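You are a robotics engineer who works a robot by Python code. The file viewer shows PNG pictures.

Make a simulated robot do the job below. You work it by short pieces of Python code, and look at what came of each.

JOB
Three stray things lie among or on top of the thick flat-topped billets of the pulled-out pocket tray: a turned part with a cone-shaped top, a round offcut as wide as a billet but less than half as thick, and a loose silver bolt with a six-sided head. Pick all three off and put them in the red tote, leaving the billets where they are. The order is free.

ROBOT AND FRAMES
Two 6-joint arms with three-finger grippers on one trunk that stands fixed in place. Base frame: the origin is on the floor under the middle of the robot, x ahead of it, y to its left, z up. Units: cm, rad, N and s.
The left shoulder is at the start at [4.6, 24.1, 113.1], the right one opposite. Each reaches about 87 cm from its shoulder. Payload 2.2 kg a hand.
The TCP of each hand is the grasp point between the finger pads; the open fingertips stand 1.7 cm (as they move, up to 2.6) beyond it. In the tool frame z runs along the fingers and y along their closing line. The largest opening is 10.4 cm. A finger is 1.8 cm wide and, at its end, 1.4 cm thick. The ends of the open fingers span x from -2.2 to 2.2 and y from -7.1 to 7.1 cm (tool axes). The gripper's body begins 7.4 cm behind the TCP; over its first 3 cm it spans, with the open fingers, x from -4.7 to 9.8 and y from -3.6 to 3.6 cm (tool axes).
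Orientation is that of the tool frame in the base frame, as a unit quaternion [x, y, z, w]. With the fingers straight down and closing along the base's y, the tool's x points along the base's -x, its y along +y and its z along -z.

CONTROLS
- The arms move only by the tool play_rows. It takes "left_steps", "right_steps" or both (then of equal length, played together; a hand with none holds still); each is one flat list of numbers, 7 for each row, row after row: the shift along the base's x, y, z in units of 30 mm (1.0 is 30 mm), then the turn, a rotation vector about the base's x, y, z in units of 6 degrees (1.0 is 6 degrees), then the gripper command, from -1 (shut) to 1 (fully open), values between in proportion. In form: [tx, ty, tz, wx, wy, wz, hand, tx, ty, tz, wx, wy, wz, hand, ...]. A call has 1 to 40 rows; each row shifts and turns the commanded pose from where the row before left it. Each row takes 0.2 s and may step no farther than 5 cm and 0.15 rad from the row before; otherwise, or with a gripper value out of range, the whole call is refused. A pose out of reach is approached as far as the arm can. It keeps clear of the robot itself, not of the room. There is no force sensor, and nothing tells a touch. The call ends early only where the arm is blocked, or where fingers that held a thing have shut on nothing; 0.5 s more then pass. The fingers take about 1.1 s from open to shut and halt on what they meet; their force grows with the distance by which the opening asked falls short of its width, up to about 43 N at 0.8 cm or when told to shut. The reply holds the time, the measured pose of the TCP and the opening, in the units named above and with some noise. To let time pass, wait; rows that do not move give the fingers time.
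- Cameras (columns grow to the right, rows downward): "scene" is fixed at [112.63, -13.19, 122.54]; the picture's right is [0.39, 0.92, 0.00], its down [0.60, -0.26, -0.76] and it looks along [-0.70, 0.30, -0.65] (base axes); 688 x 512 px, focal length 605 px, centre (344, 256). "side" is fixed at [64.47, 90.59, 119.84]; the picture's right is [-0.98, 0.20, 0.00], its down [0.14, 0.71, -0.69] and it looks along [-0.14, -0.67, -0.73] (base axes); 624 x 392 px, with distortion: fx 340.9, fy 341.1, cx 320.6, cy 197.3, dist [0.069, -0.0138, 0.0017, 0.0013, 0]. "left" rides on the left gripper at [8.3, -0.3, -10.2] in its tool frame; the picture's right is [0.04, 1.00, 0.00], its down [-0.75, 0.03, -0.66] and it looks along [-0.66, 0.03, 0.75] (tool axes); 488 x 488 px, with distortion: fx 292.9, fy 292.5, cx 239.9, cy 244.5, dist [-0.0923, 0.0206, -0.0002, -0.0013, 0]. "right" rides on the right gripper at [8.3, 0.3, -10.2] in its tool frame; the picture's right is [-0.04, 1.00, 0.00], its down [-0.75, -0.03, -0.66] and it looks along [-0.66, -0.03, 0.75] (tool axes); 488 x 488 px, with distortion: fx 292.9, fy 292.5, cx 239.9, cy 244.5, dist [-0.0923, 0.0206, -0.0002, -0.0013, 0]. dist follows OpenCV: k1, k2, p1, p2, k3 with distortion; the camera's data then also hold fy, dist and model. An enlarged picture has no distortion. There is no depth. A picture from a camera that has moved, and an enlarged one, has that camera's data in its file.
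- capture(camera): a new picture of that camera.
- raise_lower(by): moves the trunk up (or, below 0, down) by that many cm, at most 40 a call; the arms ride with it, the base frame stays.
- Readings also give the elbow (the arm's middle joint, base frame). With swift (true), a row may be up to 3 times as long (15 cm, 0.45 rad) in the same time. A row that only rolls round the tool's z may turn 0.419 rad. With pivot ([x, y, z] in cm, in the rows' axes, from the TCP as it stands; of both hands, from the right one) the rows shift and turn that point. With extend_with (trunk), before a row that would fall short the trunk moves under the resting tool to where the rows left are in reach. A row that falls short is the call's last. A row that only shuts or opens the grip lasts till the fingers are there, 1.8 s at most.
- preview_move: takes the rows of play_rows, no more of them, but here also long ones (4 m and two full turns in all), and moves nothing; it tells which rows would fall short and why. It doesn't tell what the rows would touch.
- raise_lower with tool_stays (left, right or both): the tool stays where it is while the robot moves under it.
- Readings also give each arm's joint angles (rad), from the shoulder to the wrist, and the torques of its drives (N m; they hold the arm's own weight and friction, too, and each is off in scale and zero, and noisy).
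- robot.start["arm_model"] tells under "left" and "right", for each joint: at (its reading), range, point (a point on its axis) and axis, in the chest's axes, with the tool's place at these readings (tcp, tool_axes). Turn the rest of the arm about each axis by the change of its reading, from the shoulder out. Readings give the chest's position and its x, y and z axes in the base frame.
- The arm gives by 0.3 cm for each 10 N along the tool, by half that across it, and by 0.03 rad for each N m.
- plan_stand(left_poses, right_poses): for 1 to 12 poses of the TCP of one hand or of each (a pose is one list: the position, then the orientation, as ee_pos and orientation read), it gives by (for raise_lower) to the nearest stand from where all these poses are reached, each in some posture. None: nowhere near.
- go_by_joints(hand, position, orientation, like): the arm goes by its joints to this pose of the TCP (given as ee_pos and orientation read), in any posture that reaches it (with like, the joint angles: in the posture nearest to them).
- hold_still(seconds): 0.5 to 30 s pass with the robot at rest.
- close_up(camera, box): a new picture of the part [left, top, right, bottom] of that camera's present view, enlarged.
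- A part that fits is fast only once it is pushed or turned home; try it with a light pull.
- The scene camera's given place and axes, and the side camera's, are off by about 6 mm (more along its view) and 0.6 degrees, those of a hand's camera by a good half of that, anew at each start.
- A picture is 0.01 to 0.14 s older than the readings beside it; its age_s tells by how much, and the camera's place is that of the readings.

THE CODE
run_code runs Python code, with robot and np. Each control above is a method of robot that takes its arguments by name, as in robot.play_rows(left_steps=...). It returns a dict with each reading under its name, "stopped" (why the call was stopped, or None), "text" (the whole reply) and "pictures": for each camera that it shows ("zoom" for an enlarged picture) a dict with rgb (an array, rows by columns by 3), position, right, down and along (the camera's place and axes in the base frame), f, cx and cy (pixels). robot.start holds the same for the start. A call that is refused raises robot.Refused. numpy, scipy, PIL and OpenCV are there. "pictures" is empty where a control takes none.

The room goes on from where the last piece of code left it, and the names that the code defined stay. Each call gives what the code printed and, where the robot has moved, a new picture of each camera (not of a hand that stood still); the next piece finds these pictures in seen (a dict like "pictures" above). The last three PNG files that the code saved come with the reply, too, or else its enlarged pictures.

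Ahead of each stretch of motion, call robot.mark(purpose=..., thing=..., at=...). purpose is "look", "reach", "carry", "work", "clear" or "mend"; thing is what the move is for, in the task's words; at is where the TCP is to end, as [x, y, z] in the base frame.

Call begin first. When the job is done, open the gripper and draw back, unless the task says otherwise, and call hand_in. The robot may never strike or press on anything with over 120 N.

Request:
begin()

```text
The code runs in /workdir/runs/start0.
time_s: 0.0
left_ee_pos: [32.79, 46.83, 74.71]
left_orientation: [0.001, 1.0, 0.0, -0.001]
left_width: 10.41
left_joint angles: [-0.346, 1.424, 0.0, 2.032, 1.237, -1.236, 0.483]
left_joint torques: [7.88, 13.92, -0.84, 2.75, -0.04, 0.14, 0.05]
left_elbow: [5.18, 57.98, 107.25]
right_ee_pos: [62.79, -24.07, 72.34]
right_orientation: [0.0, 1.0, 0.0, 0.0]
right_width: 10.37
right_joint angles: [0.888, 0.0, 0.0, 0.96, 0.0, -1.749, 0.0]
right_joint torques: [17.85, 0.95, -0.17, 9.58, 0.12, 0.13, -0.06]
right_elbow: [31.14, -24.01, 90.88]
trunk travel left (down, up): [-32.5, 41.7]
chest position: [2.71, 0.07, 113.25]
chest axes: [[0.9949, 0.0, -0.1005], [0.0, 1.0, -0.0002], [0.1005, 0.0002, 0.9949]]
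at 0 s; pictures: scene, right, left, side
```

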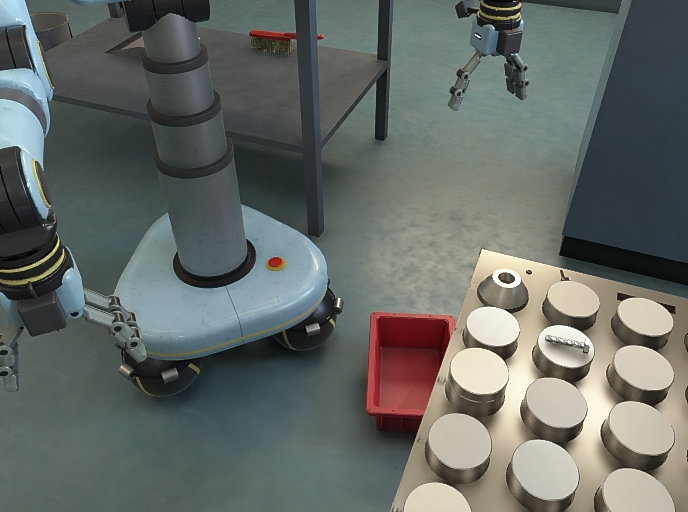

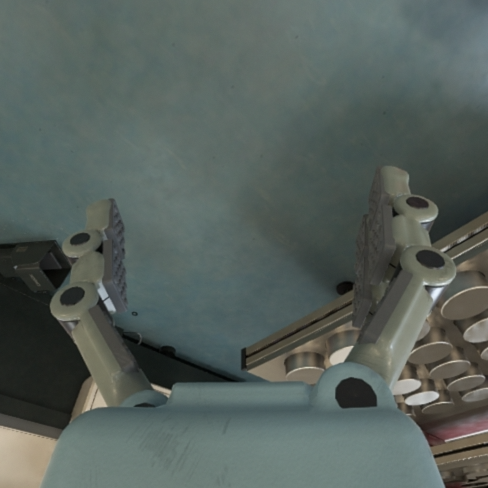

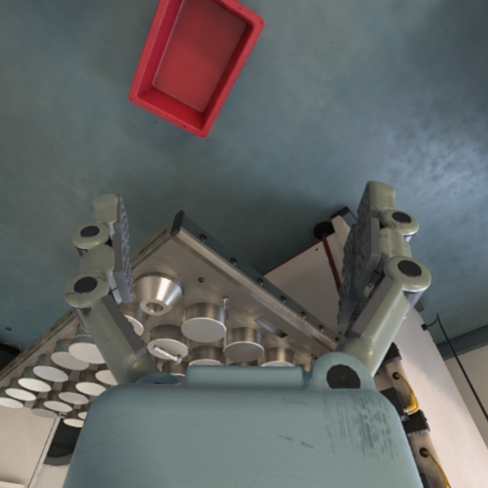

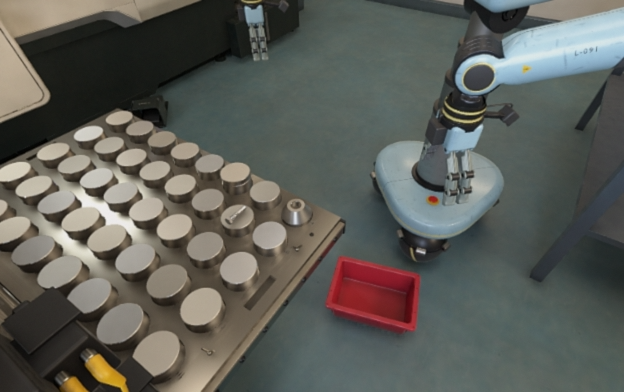

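```python
from PIL import Image
import cv2
S=robot.start
print(S.keys())
for k,p in S['pictures'].items():
    print(k,{a:(b if a!='rgb' else b.shape) for a,b in p.items()})
print(S['arm_model'])
z1=robot.close_up(camera='scene',box=[430,240,630,440])
z2=robot.close_up(camera='side',box=[200,145,330,265])
for z in (z1,z2):
    print({a:(b if a!='rgb' else b.shape) for a,b in z['pictures']['zoom'].items()})
```

```text
dict_keys(['stopped', 'text', 'time_s', 'left_ee_pos', 'left_orientation', 'left_width', 'left_joint angles', 'left_joint torques', 'left_elbow', 'right_ee_pos', 'right_orientation', 'right_width', 'right_joint angles', 'right_joint torques', 'right_elbow', 'trunk travel left (down, up)', 'chest position', 'chest axes', 'pictures', 'arm_model'])
scene {'position': array([112.63, -13.19, 122.54]), 'right': array([0.3904, 0.9206, 0.    ]), 'down': array([ 0.6018, -0.2552, -0.7568]), 'along': array([-0.6967,  0.2955, -0.6537]), 'f': 604.9, 'cx': 344.0, 'cy': 256.0, 'age_s': 0.044, 'rgb': (512, 688, 3)}
right {'position': array([ 54.51, -23.71,  82.59]), 'right': array([ 3.980e-02,  9.992e-01, -9.000e-04]), 'down': array([ 0.7541, -0.0294,  0.6561]), 'along': array([ 0.6555, -0.0268, -0.7547]), 'f': 292.9, 'cx': 239.9, 'cy': 244.5, 'fy': 292.5, 'dist': array([-0.0923,  0.0206, -0.0002, -0.0013,  0.    ]), 'model': 'radial', 'age_s': 0.04, 'rgb': (488, 488, 3)}
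left {'position': array([24.51, 46.73, 84.78]), 'right': array([-4.000e-02,  9.992e-01, -1.000e-04]), 'down': array([0.7543, 0.0302, 0.6558]), 'along': array([ 0.6553,  0.0261, -0.7549]), 'f': 292.9, 'cx': 239.9, 'cy': 244.5, 'fy': 292.5, 'dist': array([-0.0923,  0.0206, -0.0002, -0.0013,  0.    ]), 'model': 'radial', 'age_s': 0.046, 'rgb': (488, 488, 3)}
side {'position': array([ 64.47,  90.59, 119.84]), 'right': array([-0.9805,  0.1966,  0.    ]), 'down': array([ 0.1429,  0.7128, -0.6867]), 'along': array([-0.135 , -0.6733, -0.7269]), 'f': 340.9, 'cx': 320.6, 'cy': 197.3, 'fy': 341.1, 'dist': array([ 0.069 , -0.0138,  0.0017,  0.0013,  0.    ]), 'model': 'radial', 'age_s': 0.053, 'rgb': (392, 624, 3)}
{'left': {'at': [-0.3461, 1.42471, 0.0, 2.03139, 1.23744, -1.23622, 0.48398], 'range': [[-1.15192, 2.96706], [-0.40143, 2.56563], [0.0, 0.0], [0.03491, 2.51327], [-2.86234, 2.86234], [-2.00713, 2.00713], [-3.00197, 3.00197]], 'point': [[1.95, 17.0, 0.02], [1.95, 24.1, 0.03], [1.44, 34.29, -1.38], [3.12, 58.06, -5.7], [13.02, 56.29, -8.99], [31.65, 46.82, -14.22], [32.2, 46.82, -19.69]], 'axis': [[0.0, -1.0, -0.0002], [0.9408, 0.0001, -0.3389], [0.0, 0.0, 0.0], [-0.3353, -0.1454, -0.9308], [-0.8647, 0.4397, 0.2428], [-0.4632, -0.8851, -0.0465], [-0.1003, 0.0002, 0.995]], 'slides': [False, False, False, False, False, False, False], 'tcp': [33.78, 46.82, -35.33], 'tool_axes': [[-0.995, 0.0003, -0.1003], [0.0003, 1.0, -0.0002], [0.1003, -0.0002, -0.995]]}, 'right': {'at': [0.88872, 0.0, 0.0, 0.95958, -0.00017, -1.74812, 0.0], 'range': [[-1.15192, 2.96706], [-0.40143, 2.56563], [0.0, 0.0], [0.03491, 2.51327], [-2.86234, 2.86234], [-2.00713, 2.00713], [-3.00197, 3.00197]], 'point': [[1.95, -17.04, 0.02], [1.95, -24.14, 0.02], [9.95, -24.14, -6.47], [30.52, -24.13, -19.24], [41.1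, -24.13, -19.39], [61.82, -24.13, -13.48], [62.37, -24.13, -18.95]], 'axis': [[0.0, -1.0, -0.0002], [-0.6301, 0.0001, -0.7765], [0.0, 0.0, 0.0], [0.0, -1.0, -0.0002], [0.9616, 0.0, 0.2744], [0.0, -1.0, -0.0001], [0.1004, 0.0001, -0.9949]], 'slides': [False, False, False, False, False, False, False], 'tcp': [63.95, -24.13, -34.59], 'tool_axes': [[-0.9949, 0.0, -0.1004], [0.0, 1.0, 0.0001], [0.1004, 0.0001, -0.9949]]}}
{'position': array([112.63, -13.19, 122.54]), 'right': array([0.3904, 0.9206, 0.    ]), 'down': array([ 0.6018, -0.2552, -0.7568]), 'along': array([-0.6967,  0.2955, -0.6537]), 'f': 1548.5, 'cx': -132.2, 'cy': 41.0, 'age_s': 0.044, 'rgb': (512, 688, 3)}
{'position': array([ 64.47,  90.59, 119.84]), 'right': array([-0.9805,  0.1966,  0.    ]), 'down': array([ 0.1429,  0.7128, -0.6867]), 'along': array([-0.135 , -0.6733, -0.7269]), 'f': 1106.7, 'cx': 491.0, 'cy': 169.4, 'age_s': 0.053, 'rgb': (388, 624, 3)}
at 0 s; pictures: 002_zoom.png, 003_zoom.png
```

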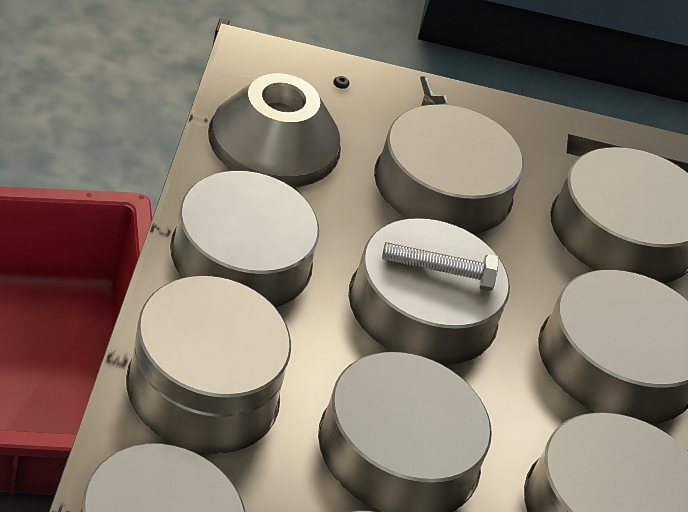

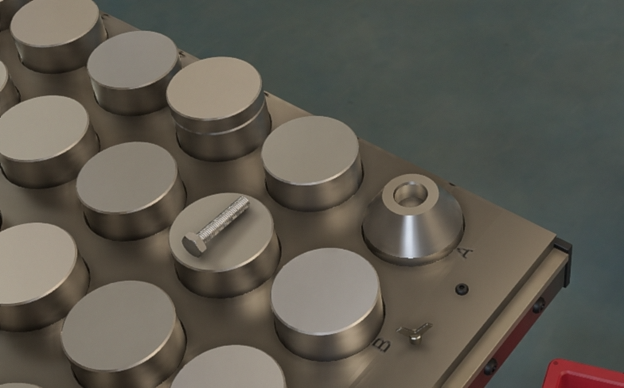

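```python
def zoom(cam,box,name=None):
    z=robot.close_up(camera=cam,box=box)['pictures']['zoom']
    if name: Image.fromarray(z['rgb']).save(name)
    return z
Zs1=zoom('scene',[455,250,570,336],'s1.png')
Zs2=zoom('scene',[425,335,540,421],'s2.png')
Zs3=zoom('scene',[510,310,625,396],'s3.png')
for z in (Zs1,Zs2,Zs3): print(z['f'],z['cx'],z['cy'],z['rgb'].shape)
```

```text
3601.2 -659.2 35.7 (512, 688, 3)
3601.2 -480.6 -470.3 (512, 688, 3)
3601.2 -986.6 -321.5 (512, 688, 3)
at 0 s; pictures: s1.png, s2.png, s3.png
```

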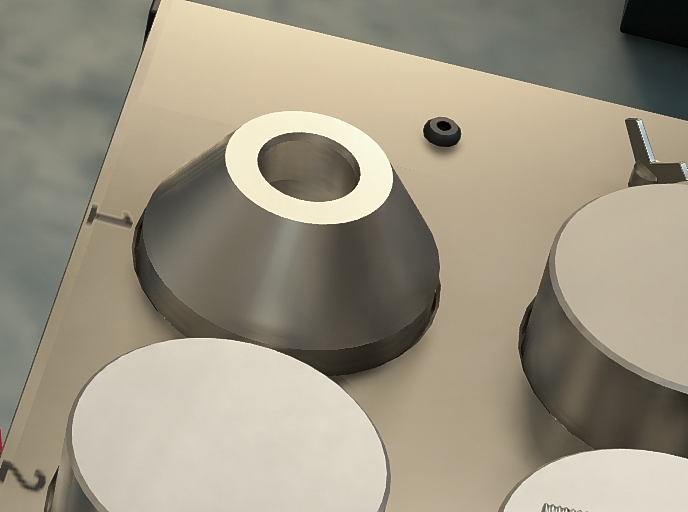

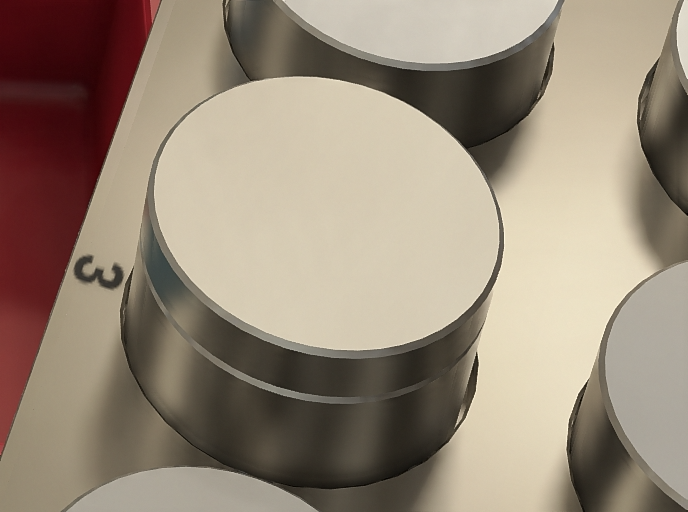

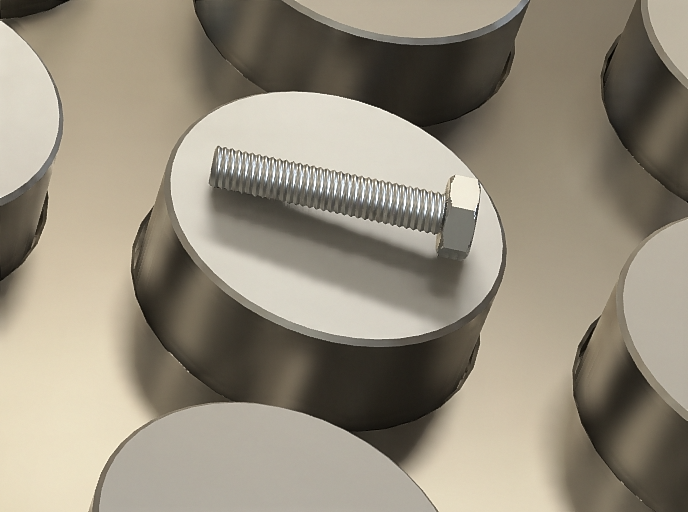

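```python
Zd1=zoom('side',[245,180,349,245],'d1.png')
Zd2=zoom('side',[190,155,294,240],'d2.png')
Zl1=zoom('left',[110,260,230,380],'l1.png')
for z in (Zd1,Zd2,Zl1): print(z['f'],z['cx'],z['cy'],z['rgb'].shape)
```

```text
2040.8 452.7 103.4 (388, 624, 3)
1561.4 669.3 193.4 (388, 624, 3)
1141.7 525.4 -60.8 (488, 488, 3)
at 0 s; pictures: d1.png, d2.png, l1.png
```

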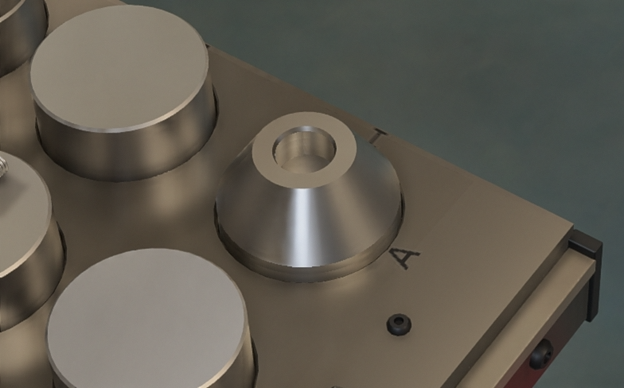

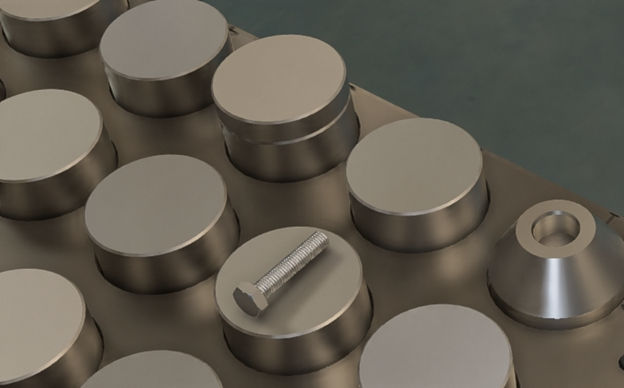

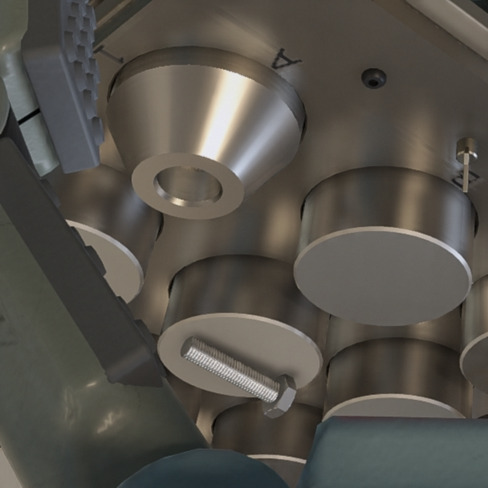

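```python
def ray(p,u,v):
    if 'dist' in p and p['dist'] is not None:
        K=np.array([[p['f'],0,p['cx']],[0,p.get('fy',p['f']),p['cy']],[0,0,1]])
        x,y=cv2.undistortPointsIter(np.array([[[u,v]]],float),K,np.array(p['dist']),None,None,(3,50,1e-9))[0,0]
    else:
        x=(u-p['cx'])/p['f'];y=(v-p['cy'])/p['f']
    d=x*np.array(p['right'])+y*np.array(p['down'])+np.array(p['along'])
    return np.array(p['position'],float),d/np.linalg.norm(d)
def tri(*obs):
    A=np.zeros((3,3));b=np.zeros(3);rs=[]
    for p,u,v in obs:
        o,d=ray(p,u,v);M=np.eye(3)-np.outer(d,d);A+=M;b+=M@o;rs.append((o,M))
    X=np.linalg.solve(A,b)
    return X.round(2),[round(float(np.linalg.norm(M@(X-o))),2) for o,M in rs]
def onz(p,u,v,z):
    o,d=ray(p,u,v);return o+d*(z-o[2])/d[2]
def proj(p,X):
    X=np.atleast_2d(X)-np.array(p['position'])
    c=np.stack([X@np.array(p['right']),X@np.array(p['down']),X@np.array(p['along'])],1)
    if 'dist' in p and p['dist'] is not None:
        K=np.array([[p['f'],0,p['cx']],[0,p.get('fy',p['f']),p['cy']],[0,0,1]])
        return cv2.projectPoints(c,np.zeros(3),np.zeros(3),K,np.array(p['dist']))[0][:,0]
    return np.stack([c[:,0]/c[:,2]*p['f']+p['cx'],c[:,1]/c[:,2]*p['f']+p['cy']],1)
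Z1=z1['pictures']['zoom'];Z2=z2['pictures']['zoom']
P=S['pictures']
print('cone',tri((Zs1,309,167),(Zd1,304,149.5),(Zl1,187,185)),tri((Zs1,309,167),(Zd1,304,149.5)))
print('screw',tri((Zs1,443,126),(Zd1,399,321),(Zl1,373,79)))
print('B1',tri((Z1,452,150),(Z2,326,291),(Zl1,382,276)))
print('B2',tri((Zs3,336,216),(Zd2,288,279),(Zl1,240,356)))
print('A2',tri((Z1,249,221),(Zd1,120,66)))
print('off',tri((Zs2,327,214),(Zd2,279,79)))
print('bolt tip',tri((Zs3,215,167),(Zd2,323,238),(Zl1,188,348)))
print('bolt head',tri((Zs3,474,219),(Zd2,247,301),(Zl1,286,399)))
print('corner',tri((Z1,221,24),(Zd1,573,223)))
print('tote', tri((P['scene'],371,313),(P['side'],420,274),(P['left'],166,-20)), tri((P['scene'],371,313),(P['side'],420,274)))
print(tri((P['scene'],455,316),(P['side'],415,331),(P['left'],265,20)))
print(tri((P['scene'],366,413),(P['side'],339,256),(P['left'],128,98)))
print(tri((P['side'],325,307),(P['left'],205,139)))
```

```text
cone (array([59.54, 35.95, 59.23]), [0.45, 0.13, 0.41]) (array([59.72, 36.16, 59.52]), [0.18, 0.18])
screw (array([56.99, 42.66, 56.08]), [0.5, 0.06, 0.47])
B1 (array([66.56, 42.85, 58.41]), [0.55, 0.05, 0.52])
B2 (array([73.58, 36.02, 58.35]), [0.64, 0.25, 0.53])
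A2 (array([66.6 , 29.21, 58.62]), [0.27, 0.27])
off (array([73.52, 22.3 , 60.01]), [0.29, 0.29])
bolt tip (array([71.63, 34.06, 58.97]), [0.53, 0.23, 0.4])
bolt head (array([75.51, 38.04, 59.39]), [0.65, 0.29, 0.52])
corner (array([49.24, 39.15, 56.08]), [0.11, 0.11])
tote (array([19.44, 33.96, 13.95]), [0.34, 2.06, 1.94]) (array([17.32, 34.49, 11.87]), [0.23, 0.23])
(array([26.91, 52.76, 12.18]), [0.53, 0.34, 0.79])
(array([43.48, 21.06, 11.13]), [0.25, 0.03, 0.23])
(array([52.9 , 39.16, 10.78]), [0.33, 0.33])
at 0 s; pictures: none, as the robot has not moved
```

```python
from scipy.spatial.transform import Rotation as R
Q0=R.from_quat([0,1,0,0])
def ori(yaw=0,tilt=0):
    # tilt: about tool y (fingers lean outward), yaw about base z
    return R.from_euler('z',yaw,degrees=True)*R.from_euler('y',-tilt,degrees=True)*Q0
def pose(p,yaw=0,tilt=0): return list(p)+list(ori(yaw,tilt).as_quat())
tests={'cone':pose([59.6,36,58.3]),'off':pose([73.5,22.3,61]),'bolt':pose([73.5,36,61],45),'tote':pose([33,37,4]),'tote2':pose([30,38,3],-25)}
for k,v in tests.items():
    print(k,robot.plan_stand(left_poses=[v])['text'])
print('all',robot.plan_stand(left_poses=list(tests.values()))['text'])
for k in ('cone','off','bolt','tote'):
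    print('R',k,robot.plan_stand(right_poses=[tests[k]])['text'])
Zt=zoom('side',[310,240,440,345],'t1.png')
Zg1=zoom('scene',[430,20,550,120],'g1.png')
Zg2=zoom('side',[400,100,540,215],'g2.png')
```

```text
cone by: -10.0
off by: None
bolt by: None
tote by: -30.0
tote2 by: -30.0
all by: None
R cone by: None
R off by: None
R bolt by: None
R tote by: None
at 0 s; pictures: scene, side, t1.png, g1.png, g2.png
```

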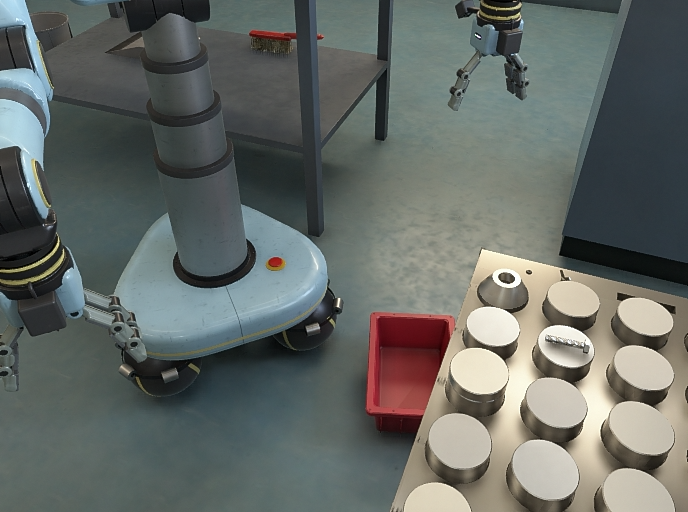

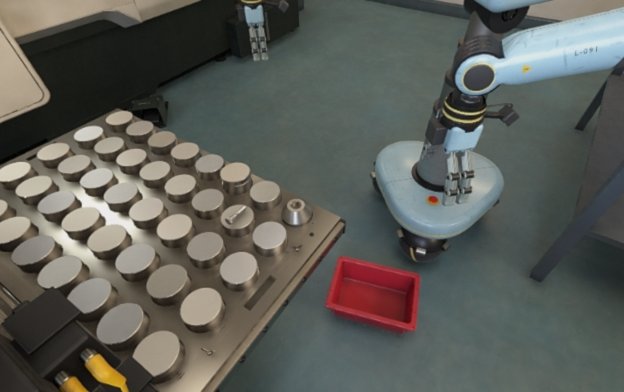

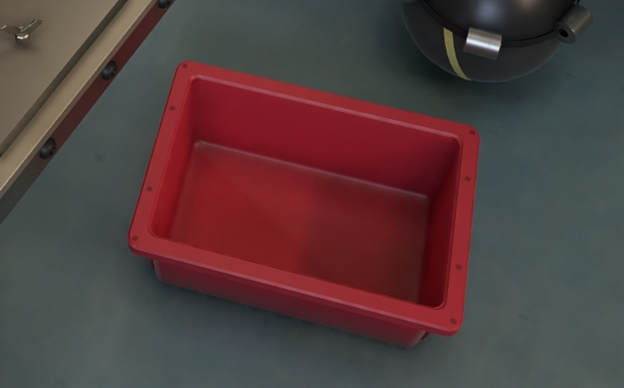

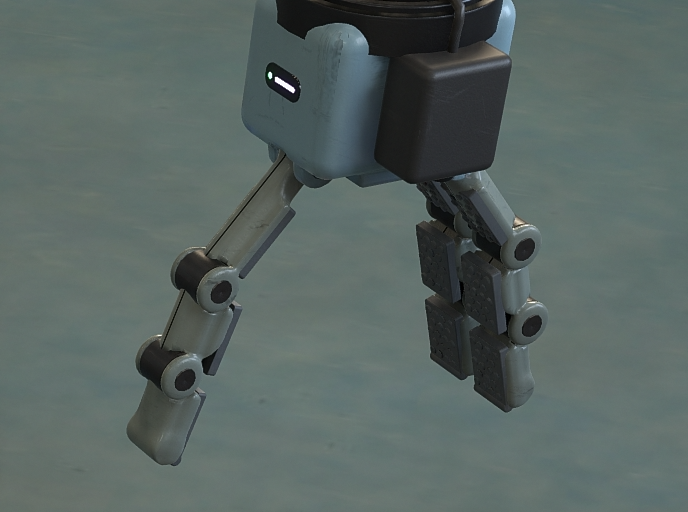

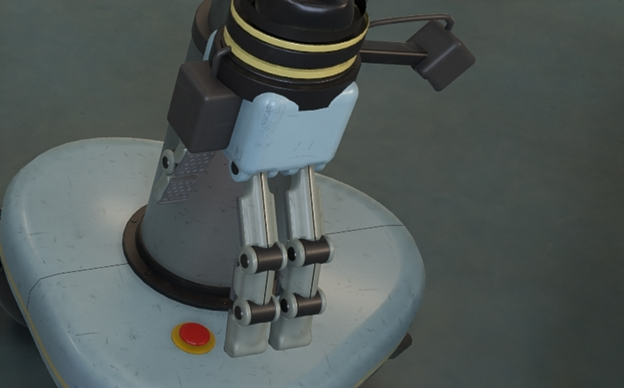

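```python
def ori2(yaw=0,tilt=0,tdir=0):
    # yaw the downward tool, then lean the fingers outward toward azimuth tdir
    ax=np.array([np.sin(np.radians(tdir)),-np.cos(np.radians(tdir)),0])
    return R.from_rotvec(ax*np.radians(tilt))*R.from_euler('z',yaw,degrees=True)*Q0
def ps(p,r): return robot.plan_stand(left_poses=[list(map(float,p))+list(map(float,r.as_quat()))])
for t in (0,3,5,8,10,12,15,20,25,30):
    print(t,'off',ps([73.5,22.3,61],ori2(0,t,0))['text'],'| bolt45',ps([73.5,36,61],ori2(45,t,45))['text'],'| bolt10',ps([73.5,36,61],ori2(45,t,10))['text'])
print(ps([73.5,22.3,61],ori2(0,20,0)))
```

```text
0 off by: None | bolt45 by: None | bolt10 by: None
3 off by: None | bolt45 by: None | bolt10 by: None
5 off by: -20.0 | bolt45 by: None | bolt10 by: None
8 off by: -20.0 | bolt45 by: None | bolt10 by: -20.0
10 off by: -20.0 | bolt45 by: -20.0 | bolt10 by: -30.0
12 off by: -20.0 | bolt45 by: -20.0 | bolt10 by: -30.0
15 off by: -30.0 | bolt45 by: -30.0 | bolt10 by: -30.0
20 off by: -30.0 | bolt45 by: -30.0 | bolt10 by: -30.0
25 off by: -30.0 | bolt45 by: -30.0 | bolt10 by: -30.0
30 off by: -30.0 | bolt45 by: -30.0 | bolt10 by: -30.0
{'stopped': None, 'text': 'by: -30.0', 'by': -30.0, 'pictures': {}}
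at 0 s; pictures: scene, side
```

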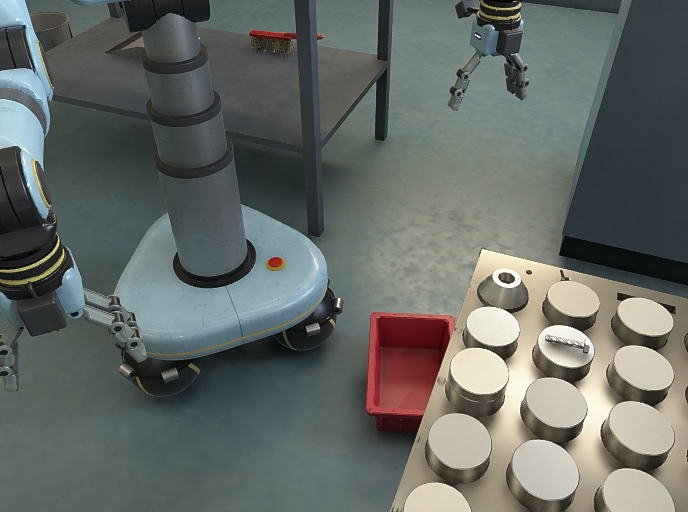

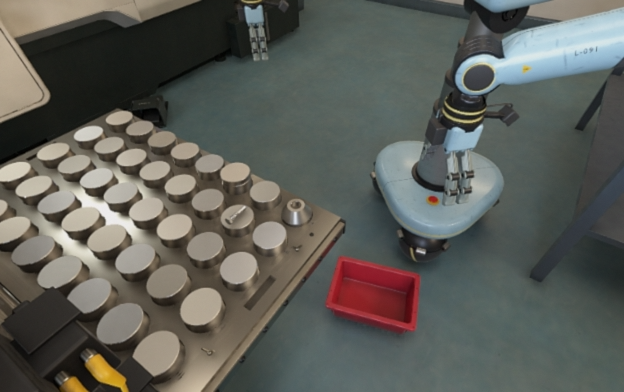

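```python
from scipy.optimize import least_squares
AM=S['arm_model']['left']
at=np.array(AM['at']);pts=np.array(AM['point']);axs=np.array(AM['axis']);rng=np.array(AM['range'])
CH=np.array(S['chest axes']).T; CP0=np.array(S['chest position'])
J=[0,1,3,4,5,6]
def fk(q,cp=CP0,ch=CH,full=False):
    Rm=np.eye(3);t=np.zeros(3);jp=[]
    for i in range(7):
        jp.append(ch@(Rm@pts[i]+t)+cp)
        if i==2: continue
        Ri=R.from_rotvec(axs[i]/np.linalg.norm(axs[i])*(q[i]-at[i])).as_matrix()
        t=Rm@(pts[i]-Ri@pts[i])+t;Rm=Rm@Ri
    p=ch@(Rm@np.array(AM['tcp'])+t)+cp
    O=ch@Rm@np.array(AM['tool_axes']).T
    return (p,R.from_matrix(O),np.array(jp)) if full else (p,R.from_matrix(O))
def ik(p,r,q0,cp=CP0,ch=CH):
    def f(x):
        q=np.zeros(7);q[J]=x;pp,rr=fk(q,cp,ch)
        return np.r_[pp-p,30*(rr*r.inv()).as_rotvec()]
    x0=np.clip(np.array(q0)[J],rng[J,0]+1e-4,rng[J,1]-1e-4)
    s=least_squares(f,x0,bounds=(rng[J,0],rng[J,1]))
    q=np.zeros(7);q[J]=s.x
    return q,np.linalg.norm(s.fun)
np.set_printoptions(precision=2,suppress=True,linewidth=160)
print(fk(at,full=True))
for dz in (-25,-28,-30,-32):
    cp=CP0+[0,0,dz]
    print('dz',dz)
    for n,p,r in [('start',[32.8,46.8,74.7],ori2()),('cone',[59.6,36,58.3],ori2()),('coneup',[59.6,36,68],ori2()),
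      ('off8',[73.3,22.3,61],ori2(0,8,0)),('off10',[73.3,22.3,61],ori2(0,10,0)),('off15',[73.1,22.3,61],ori2(0,15,0)),
      ('bolt15',[73.2,35.7,61],ori2(45,15,45)),('bolt20',[73.2,35.7,61],ori2(45,20,45)),('bolt25',[73.2,35.7,61],ori2(45,25,45)),
      ('tote',[33,37,4],ori2()),('tote',[28,40,3],ori2(-25)),('tote10',[40,34,3],ori2(-25,10,-25)),('mid',[33,38,62],ori2()),('mid',[33,38,40],ori2())]:
        q,e=ik(np.array(p,float),r,[0.6,0.3,0,1,0.2,-1.5,0],cp)
        print(' ',n,q,round(e,2),fk(q,cp,full=True)[2][3])
```

```text
(array([32.77, 46.88, 74.7 ]), Rotation.from_matrix(array([[-1.,  0., -0.],
                            [ 0.,  1., -0.],
                            [ 0., -0., -1.]])), array([[  4.65,  17.07, 113.07],
       [  4.65,  24.17, 113.08],
       [  4.  ,  34.36, 111.73],
       [  5.24,  58.13, 107.25],
       [ 14.76,  56.36, 102.99],
       [ 32.77,  46.89,  95.91],
       [ 32.77,  46.89,  90.41]]))
dz -25
  start [ 0.36  1.57  0.    2.09  1.71 -1.85  0.53] 2.6 [ 7.59 58.5  88.86]
  cone [ 0.91  0.26  0.    1.21  0.2  -2.01 -0.1 ] 1.6 [30.71 32.84 67.28]
  coneup [ 1.2   0.24  0.    0.91  0.13 -2.01 -0.16] 6.51 [35.76 32.32 75.7 ]
  off8 [ 1.4  -0.03  0.    0.37 -0.01 -1.53  0.03] 0.0 [38.53 23.18 81.91]
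  off10 [ 1.32 -0.03  0.    0.53 -0.01 -1.58  0.03] 0.0 [37.92 23.15 79.17]
  off15 [ 1.19 -0.03  0.    0.78 -0.02 -1.61  0.02] 0.0 [36.48 23.07 74.93]
  bolt15 [ 1.33  0.12  0.    0.5  -0.12 -1.52  0.67] 0.0 [37.75 28.29 79.46]
  bolt20 [ 1.22  0.11  0.    0.69 -0.18 -1.55  0.68] 0.0 [36.74 27.79 76.07]
  bolt25 [ 1.15  0.09  0.    0.82 -0.24 -1.54  0.68] 0.0 [35.79 27.23 73.66]
  tote [ 0.43  0.18  0.    0.18  0.33 -0.51 -0.35] 3.7 [18.31 30.35 57.05]
  tote [ 0.35  0.23  0.    0.18  0.47 -0.46 -0.92] 3.41 [15.96 31.84 56.45]
  tote10 [ 0.46  0.15  0.    0.18  0.51 -0.4  -0.93] 6.16 [19.55 29.32 57.44]
  mid [ 0.12  1.19  0.    2.32  1.3  -1.84  0.72] 0.0 [ 7.97 56.08 75.49]
  mid [-0.11  0.6   0.    1.98  0.59 -1.7   0.23] 0.0 [ 1.69 43.47 59.69]
dz -28
  start [ 0.46  1.57  0.    2.07  1.75 -1.92  0.53] 1.91 [ 7.5  58.5  86.14]
  cone [ 0.97  0.26  0.    1.17  0.2  -2.01 -0.11] 3.3 [31.89 32.91 65.88]
  coneup [ 1.39  0.22  0.    0.66  0.07 -2.01 -0.19] 7.35 [37.64 31.8  78.71]
  off8 [ 1.42 -0.03  0.    0.43 -0.01 -1.61  0.03] 0.0 [38.63 23.17 79.49]
  off10 [ 1.35 -0.03  0.    0.57 -0.01 -1.64  0.03] 0.0 [38.16 23.14 77.13]
  off15 [ 1.23 -0.03  0.    0.81 -0.02 -1.67  0.02] 0.0 [36.93 23.07 73.07]
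  bolt15 [ 1.35  0.12  0.    0.54 -0.12 -1.59  0.66] 0.0 [37.96 28.33 77.32]
  bolt20 [ 1.26  0.11  0.    0.72 -0.18 -1.61  0.66] 0.0 [37.11 27.82 74.11]
  bolt25 [ 1.18  0.09  0.    0.85 -0.24 -1.6   0.67] 0.0 [36.26 27.26 71.73]
  tote [ 0.45  0.19  0.    0.18  0.34 -0.55 -0.35] 1.13 [19.04 30.68 54.45]
  tote [ 0.37  0.24  0.    0.18  0.48 -0.51 -0.93] 0.76 [16.59 32.26 53.78]
  tote10 [ 0.49  0.16  0.    0.18  0.51 -0.44 -0.93] 3.58 [20.22 29.61 54.82]
  mid [ 0.2   1.24  0.    2.33  1.4  -1.87  0.76] 0.0 [ 8.78 56.68 74.41]
  mid [-0.1   0.66  0.    2.05  0.66 -1.75  0.29] 0.0 [ 2.2  45.32 57.98]
dz -30
  start [ 0.52  1.57  0.    2.06  1.78 -1.96  0.53] 1.32 [ 7.43 58.5  84.32]
  cone [ 1.02  0.26  0.    1.13  0.19 -2.01 -0.12] 4.37 [32.83 32.86 65.25]
  coneup [ 1.51  0.22  0.    0.51  0.04 -2.01 -0.2 ] 7.6 [38.21 31.59 80.65]
  off8 [ 1.44 -0.03  0.    0.44 -0.01 -1.64  0.03] 0.0 [38.75 23.17 78.28]
  off10 [ 1.38 -0.03  0.    0.58 -0.01 -1.68  0.03] 0.0 [38.35 23.14 76.  ]
  off15 [ 1.25 -0.03  0.    0.82 -0.02 -1.71  0.02] 0.0 [37.25 23.06 71.98]
  bolt15 [ 1.38  0.12  0.    0.56 -0.13 -1.63  0.65] 0.0 [38.14 28.34 76.14]
  bolt20 [ 1.28  0.11  0.    0.74 -0.18 -1.65  0.65] 0.0 [37.38 27.83 72.96]
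  bolt25 [ 1.21  0.09  0.    0.86 -0.24 -1.63  0.65] 0.0 [36.61 27.28 70.58]
  tote [ 0.34  0.2   0.    0.45  0.3  -0.71 -0.28] 0.0 [15.44 31.03 51.08]
  tote [ 0.21  0.25  0.    0.53  0.4  -0.69 -0.78] 0.0 [11.42 32.77 50.41]
  tote10 [ 0.5   0.17  0.    0.18  0.51 -0.47 -0.93] 1.89 [20.7  29.82 53.12]
  mid [ 0.27  1.25  0.    2.34  1.46 -1.91  0.77] 0.0 [ 9.42 56.78 73.01]
  mid [-0.09  0.71  0.    2.09  0.71 -1.78  0.34] 0.0 [ 2.65 46.6  57.  ]
dz -32
  start [ 0.58  1.57  0.    2.05  1.81 -2.01  0.53] 0.64 [ 7.35 58.5  82.48]
  cone [ 1.08  0.25  0.    1.06  0.17 -2.01 -0.13] 5.36 [33.93 32.72 65.05]
  coneup [ 1.61  0.21  0.    0.38  0.01 -2.01 -0.21] 7.64 [38.31 31.46 82.05]
  off8 [ 1.47 -0.03  0.    0.44 -0.01 -1.67  0.03] 0.0 [38.88 23.17 77.31]
  off10 [ 1.41 -0.03  0.    0.58 -0.01 -1.71  0.03] 0.0 [38.55 23.14 75.02]
  off15 [ 1.29 -0.03  0.    0.82 -0.02 -1.74  0.02] 0.0 [37.58 23.06 70.99]
  bolt15 [ 1.41  0.12  0.    0.56 -0.13 -1.66  0.65] 0.0 [38.33 28.34 75.13]
  bolt20 [ 1.31  0.11  0.    0.74 -0.18 -1.68  0.65] 0.0 [37.67 27.84 71.94]
  bolt25 [ 1.24  0.09  0.    0.87 -0.24 -1.67  0.64] 0.0 [36.96 27.28 69.53]
  tote [ 0.22  0.21  0.    0.72  0.28 -0.86 -0.21] 0.0 [11.62 31.48 48.13]
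  tote [ 0.11  0.27  0.    0.77  0.38 -0.81 -0.7 ] 0.0 [ 7.96 33.34 48.03]
  tote10 [ 0.52  0.17  0.    0.18  0.51 -0.51 -0.93] 0.22 [21.22 30.05 51.44]
  mid [ 0.34  1.24  0.    2.33  1.5  -1.97  0.79] 0.0 [10.28 56.64 71.01]
  mid [-0.08  0.76  0.    2.13  0.77 -1.8   0.39] 0.0 [ 3.19 47.91 56.14]
at 0 s; pictures: none, as the robot has not moved
```

```python
def fitc(p,uv,z):
    X=np.array([onz(p,u,v,z)[:2] for u,v in uv])
    A=np.c_[2*X,np.ones(len(X))];s=np.linalg.lstsq(A,(X**2).sum(1),rcond=None)[0]
    r=np.sqrt(s[2]+s[0]**2+s[1]**2)
    return s[:2],r,np.abs(np.linalg.norm(X-s[:2],axis=1)-r).max()
def circ(c,z,r,n=120):
    a=np.linspace(0,2*np.pi,n);return np.c_[c[0]+r*np.cos(a),c[1]+r*np.sin(a),np.full(n,z)]
def draw(p,sets,name,s=2,box=None):
    im=cv2.resize(p['rgb'],None,fx=s,fy=s,interpolation=cv2.INTER_CUBIC).copy()
    cols=[(255,0,0),(0,255,0),(0,128,255),(255,255,0),(255,0,255),(0,255,255)]
    for i,X in enumerate(sets):
        for u,v in proj(p,X):
            if abs(u)<5000 and abs(v)<5000: cv2.circle(im,(int(round(u*s)),int(round(v*s))),1,cols[i%6],-1)
    if box: im=im[int(box[1]*s):int(box[3]*s),int(box[0]*s):int(box[2]*s)]
    Image.fromarray(im).save(name)
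def blob(p,seed,tol=6):
    im=cv2.GaussianBlur(p['rgb'],(3,3),0);m=np.zeros((im.shape[0]+2,im.shape[1]+2),np.uint8)
    cv2.floodFill(im.copy(),m,seed,0,(tol,)*3,(tol,)*3,4|cv2.FLOODFILL_MASK_ONLY|cv2.FLOODFILL_FIXED_RANGE|(255<<8))
    c=max(cv2.findContours((m[1:-1,1:-1]>1).astype(np.uint8),cv2.RETR_EXTERNAL,cv2.CHAIN_APPROX_NONE)[0],key=len)[:,0]+0.5
    return c
ct=fitc(Zs1,blob(Zs1,(245,160),25),59.5);print('cone top',ct)
ot=fitc(Zs2,blob(Zs2,(327,214),22),60.0);print('off top',ot)
a2=fitc(Z1,blob(Z1,(249,221),18),58.6);print('A2',a2)
print('side cone',fitc(Zd1,[(252,152),(305,111.5),(357,148),(304,188.5),(268,124),(342,174)],59.5))
draw(Zs1,[circ(ct[0],59.5,ct[1]),circ(ct[0],56.8,3.8),circ(ct[0],56.0,3.9)],'o1.png')
draw(Zs2,[circ(ot[0],60,ot[1]),circ(ot[0],58.6,3.8),circ(ot[0],56.0,3.9)],'o2.png')
cs=fitc(Zd1,[(252,152),(305,111.5),(357,148),(304,188.5),(268,124),(342,174)],59.5)
draw(Zd1,[circ(cs[0],59.5,ct[1]),circ(cs[0],56.8,3.8),circ(cs[0],56.0,3.9)],'o3.png',s=4,box=[190,90,430,300])
```

```text
cone top (array([59.88, 36.21]), np.float64(2.1026508867320675), np.float64(0.036395425786711844))
off top (array([73.69, 22.42]), np.float64(3.708338758531426), np.float64(0.03838948458898406))
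A2 (array([66.77, 29.38]), np.float64(3.665663215021044), np.float64(0.11244903698108422))
side cone (array([59.55, 36.  ]), np.float64(2.0661788610252247), np.float64(0.034063375443632804))
at 0 s; pictures: o1.png, o2.png, o3.png
```

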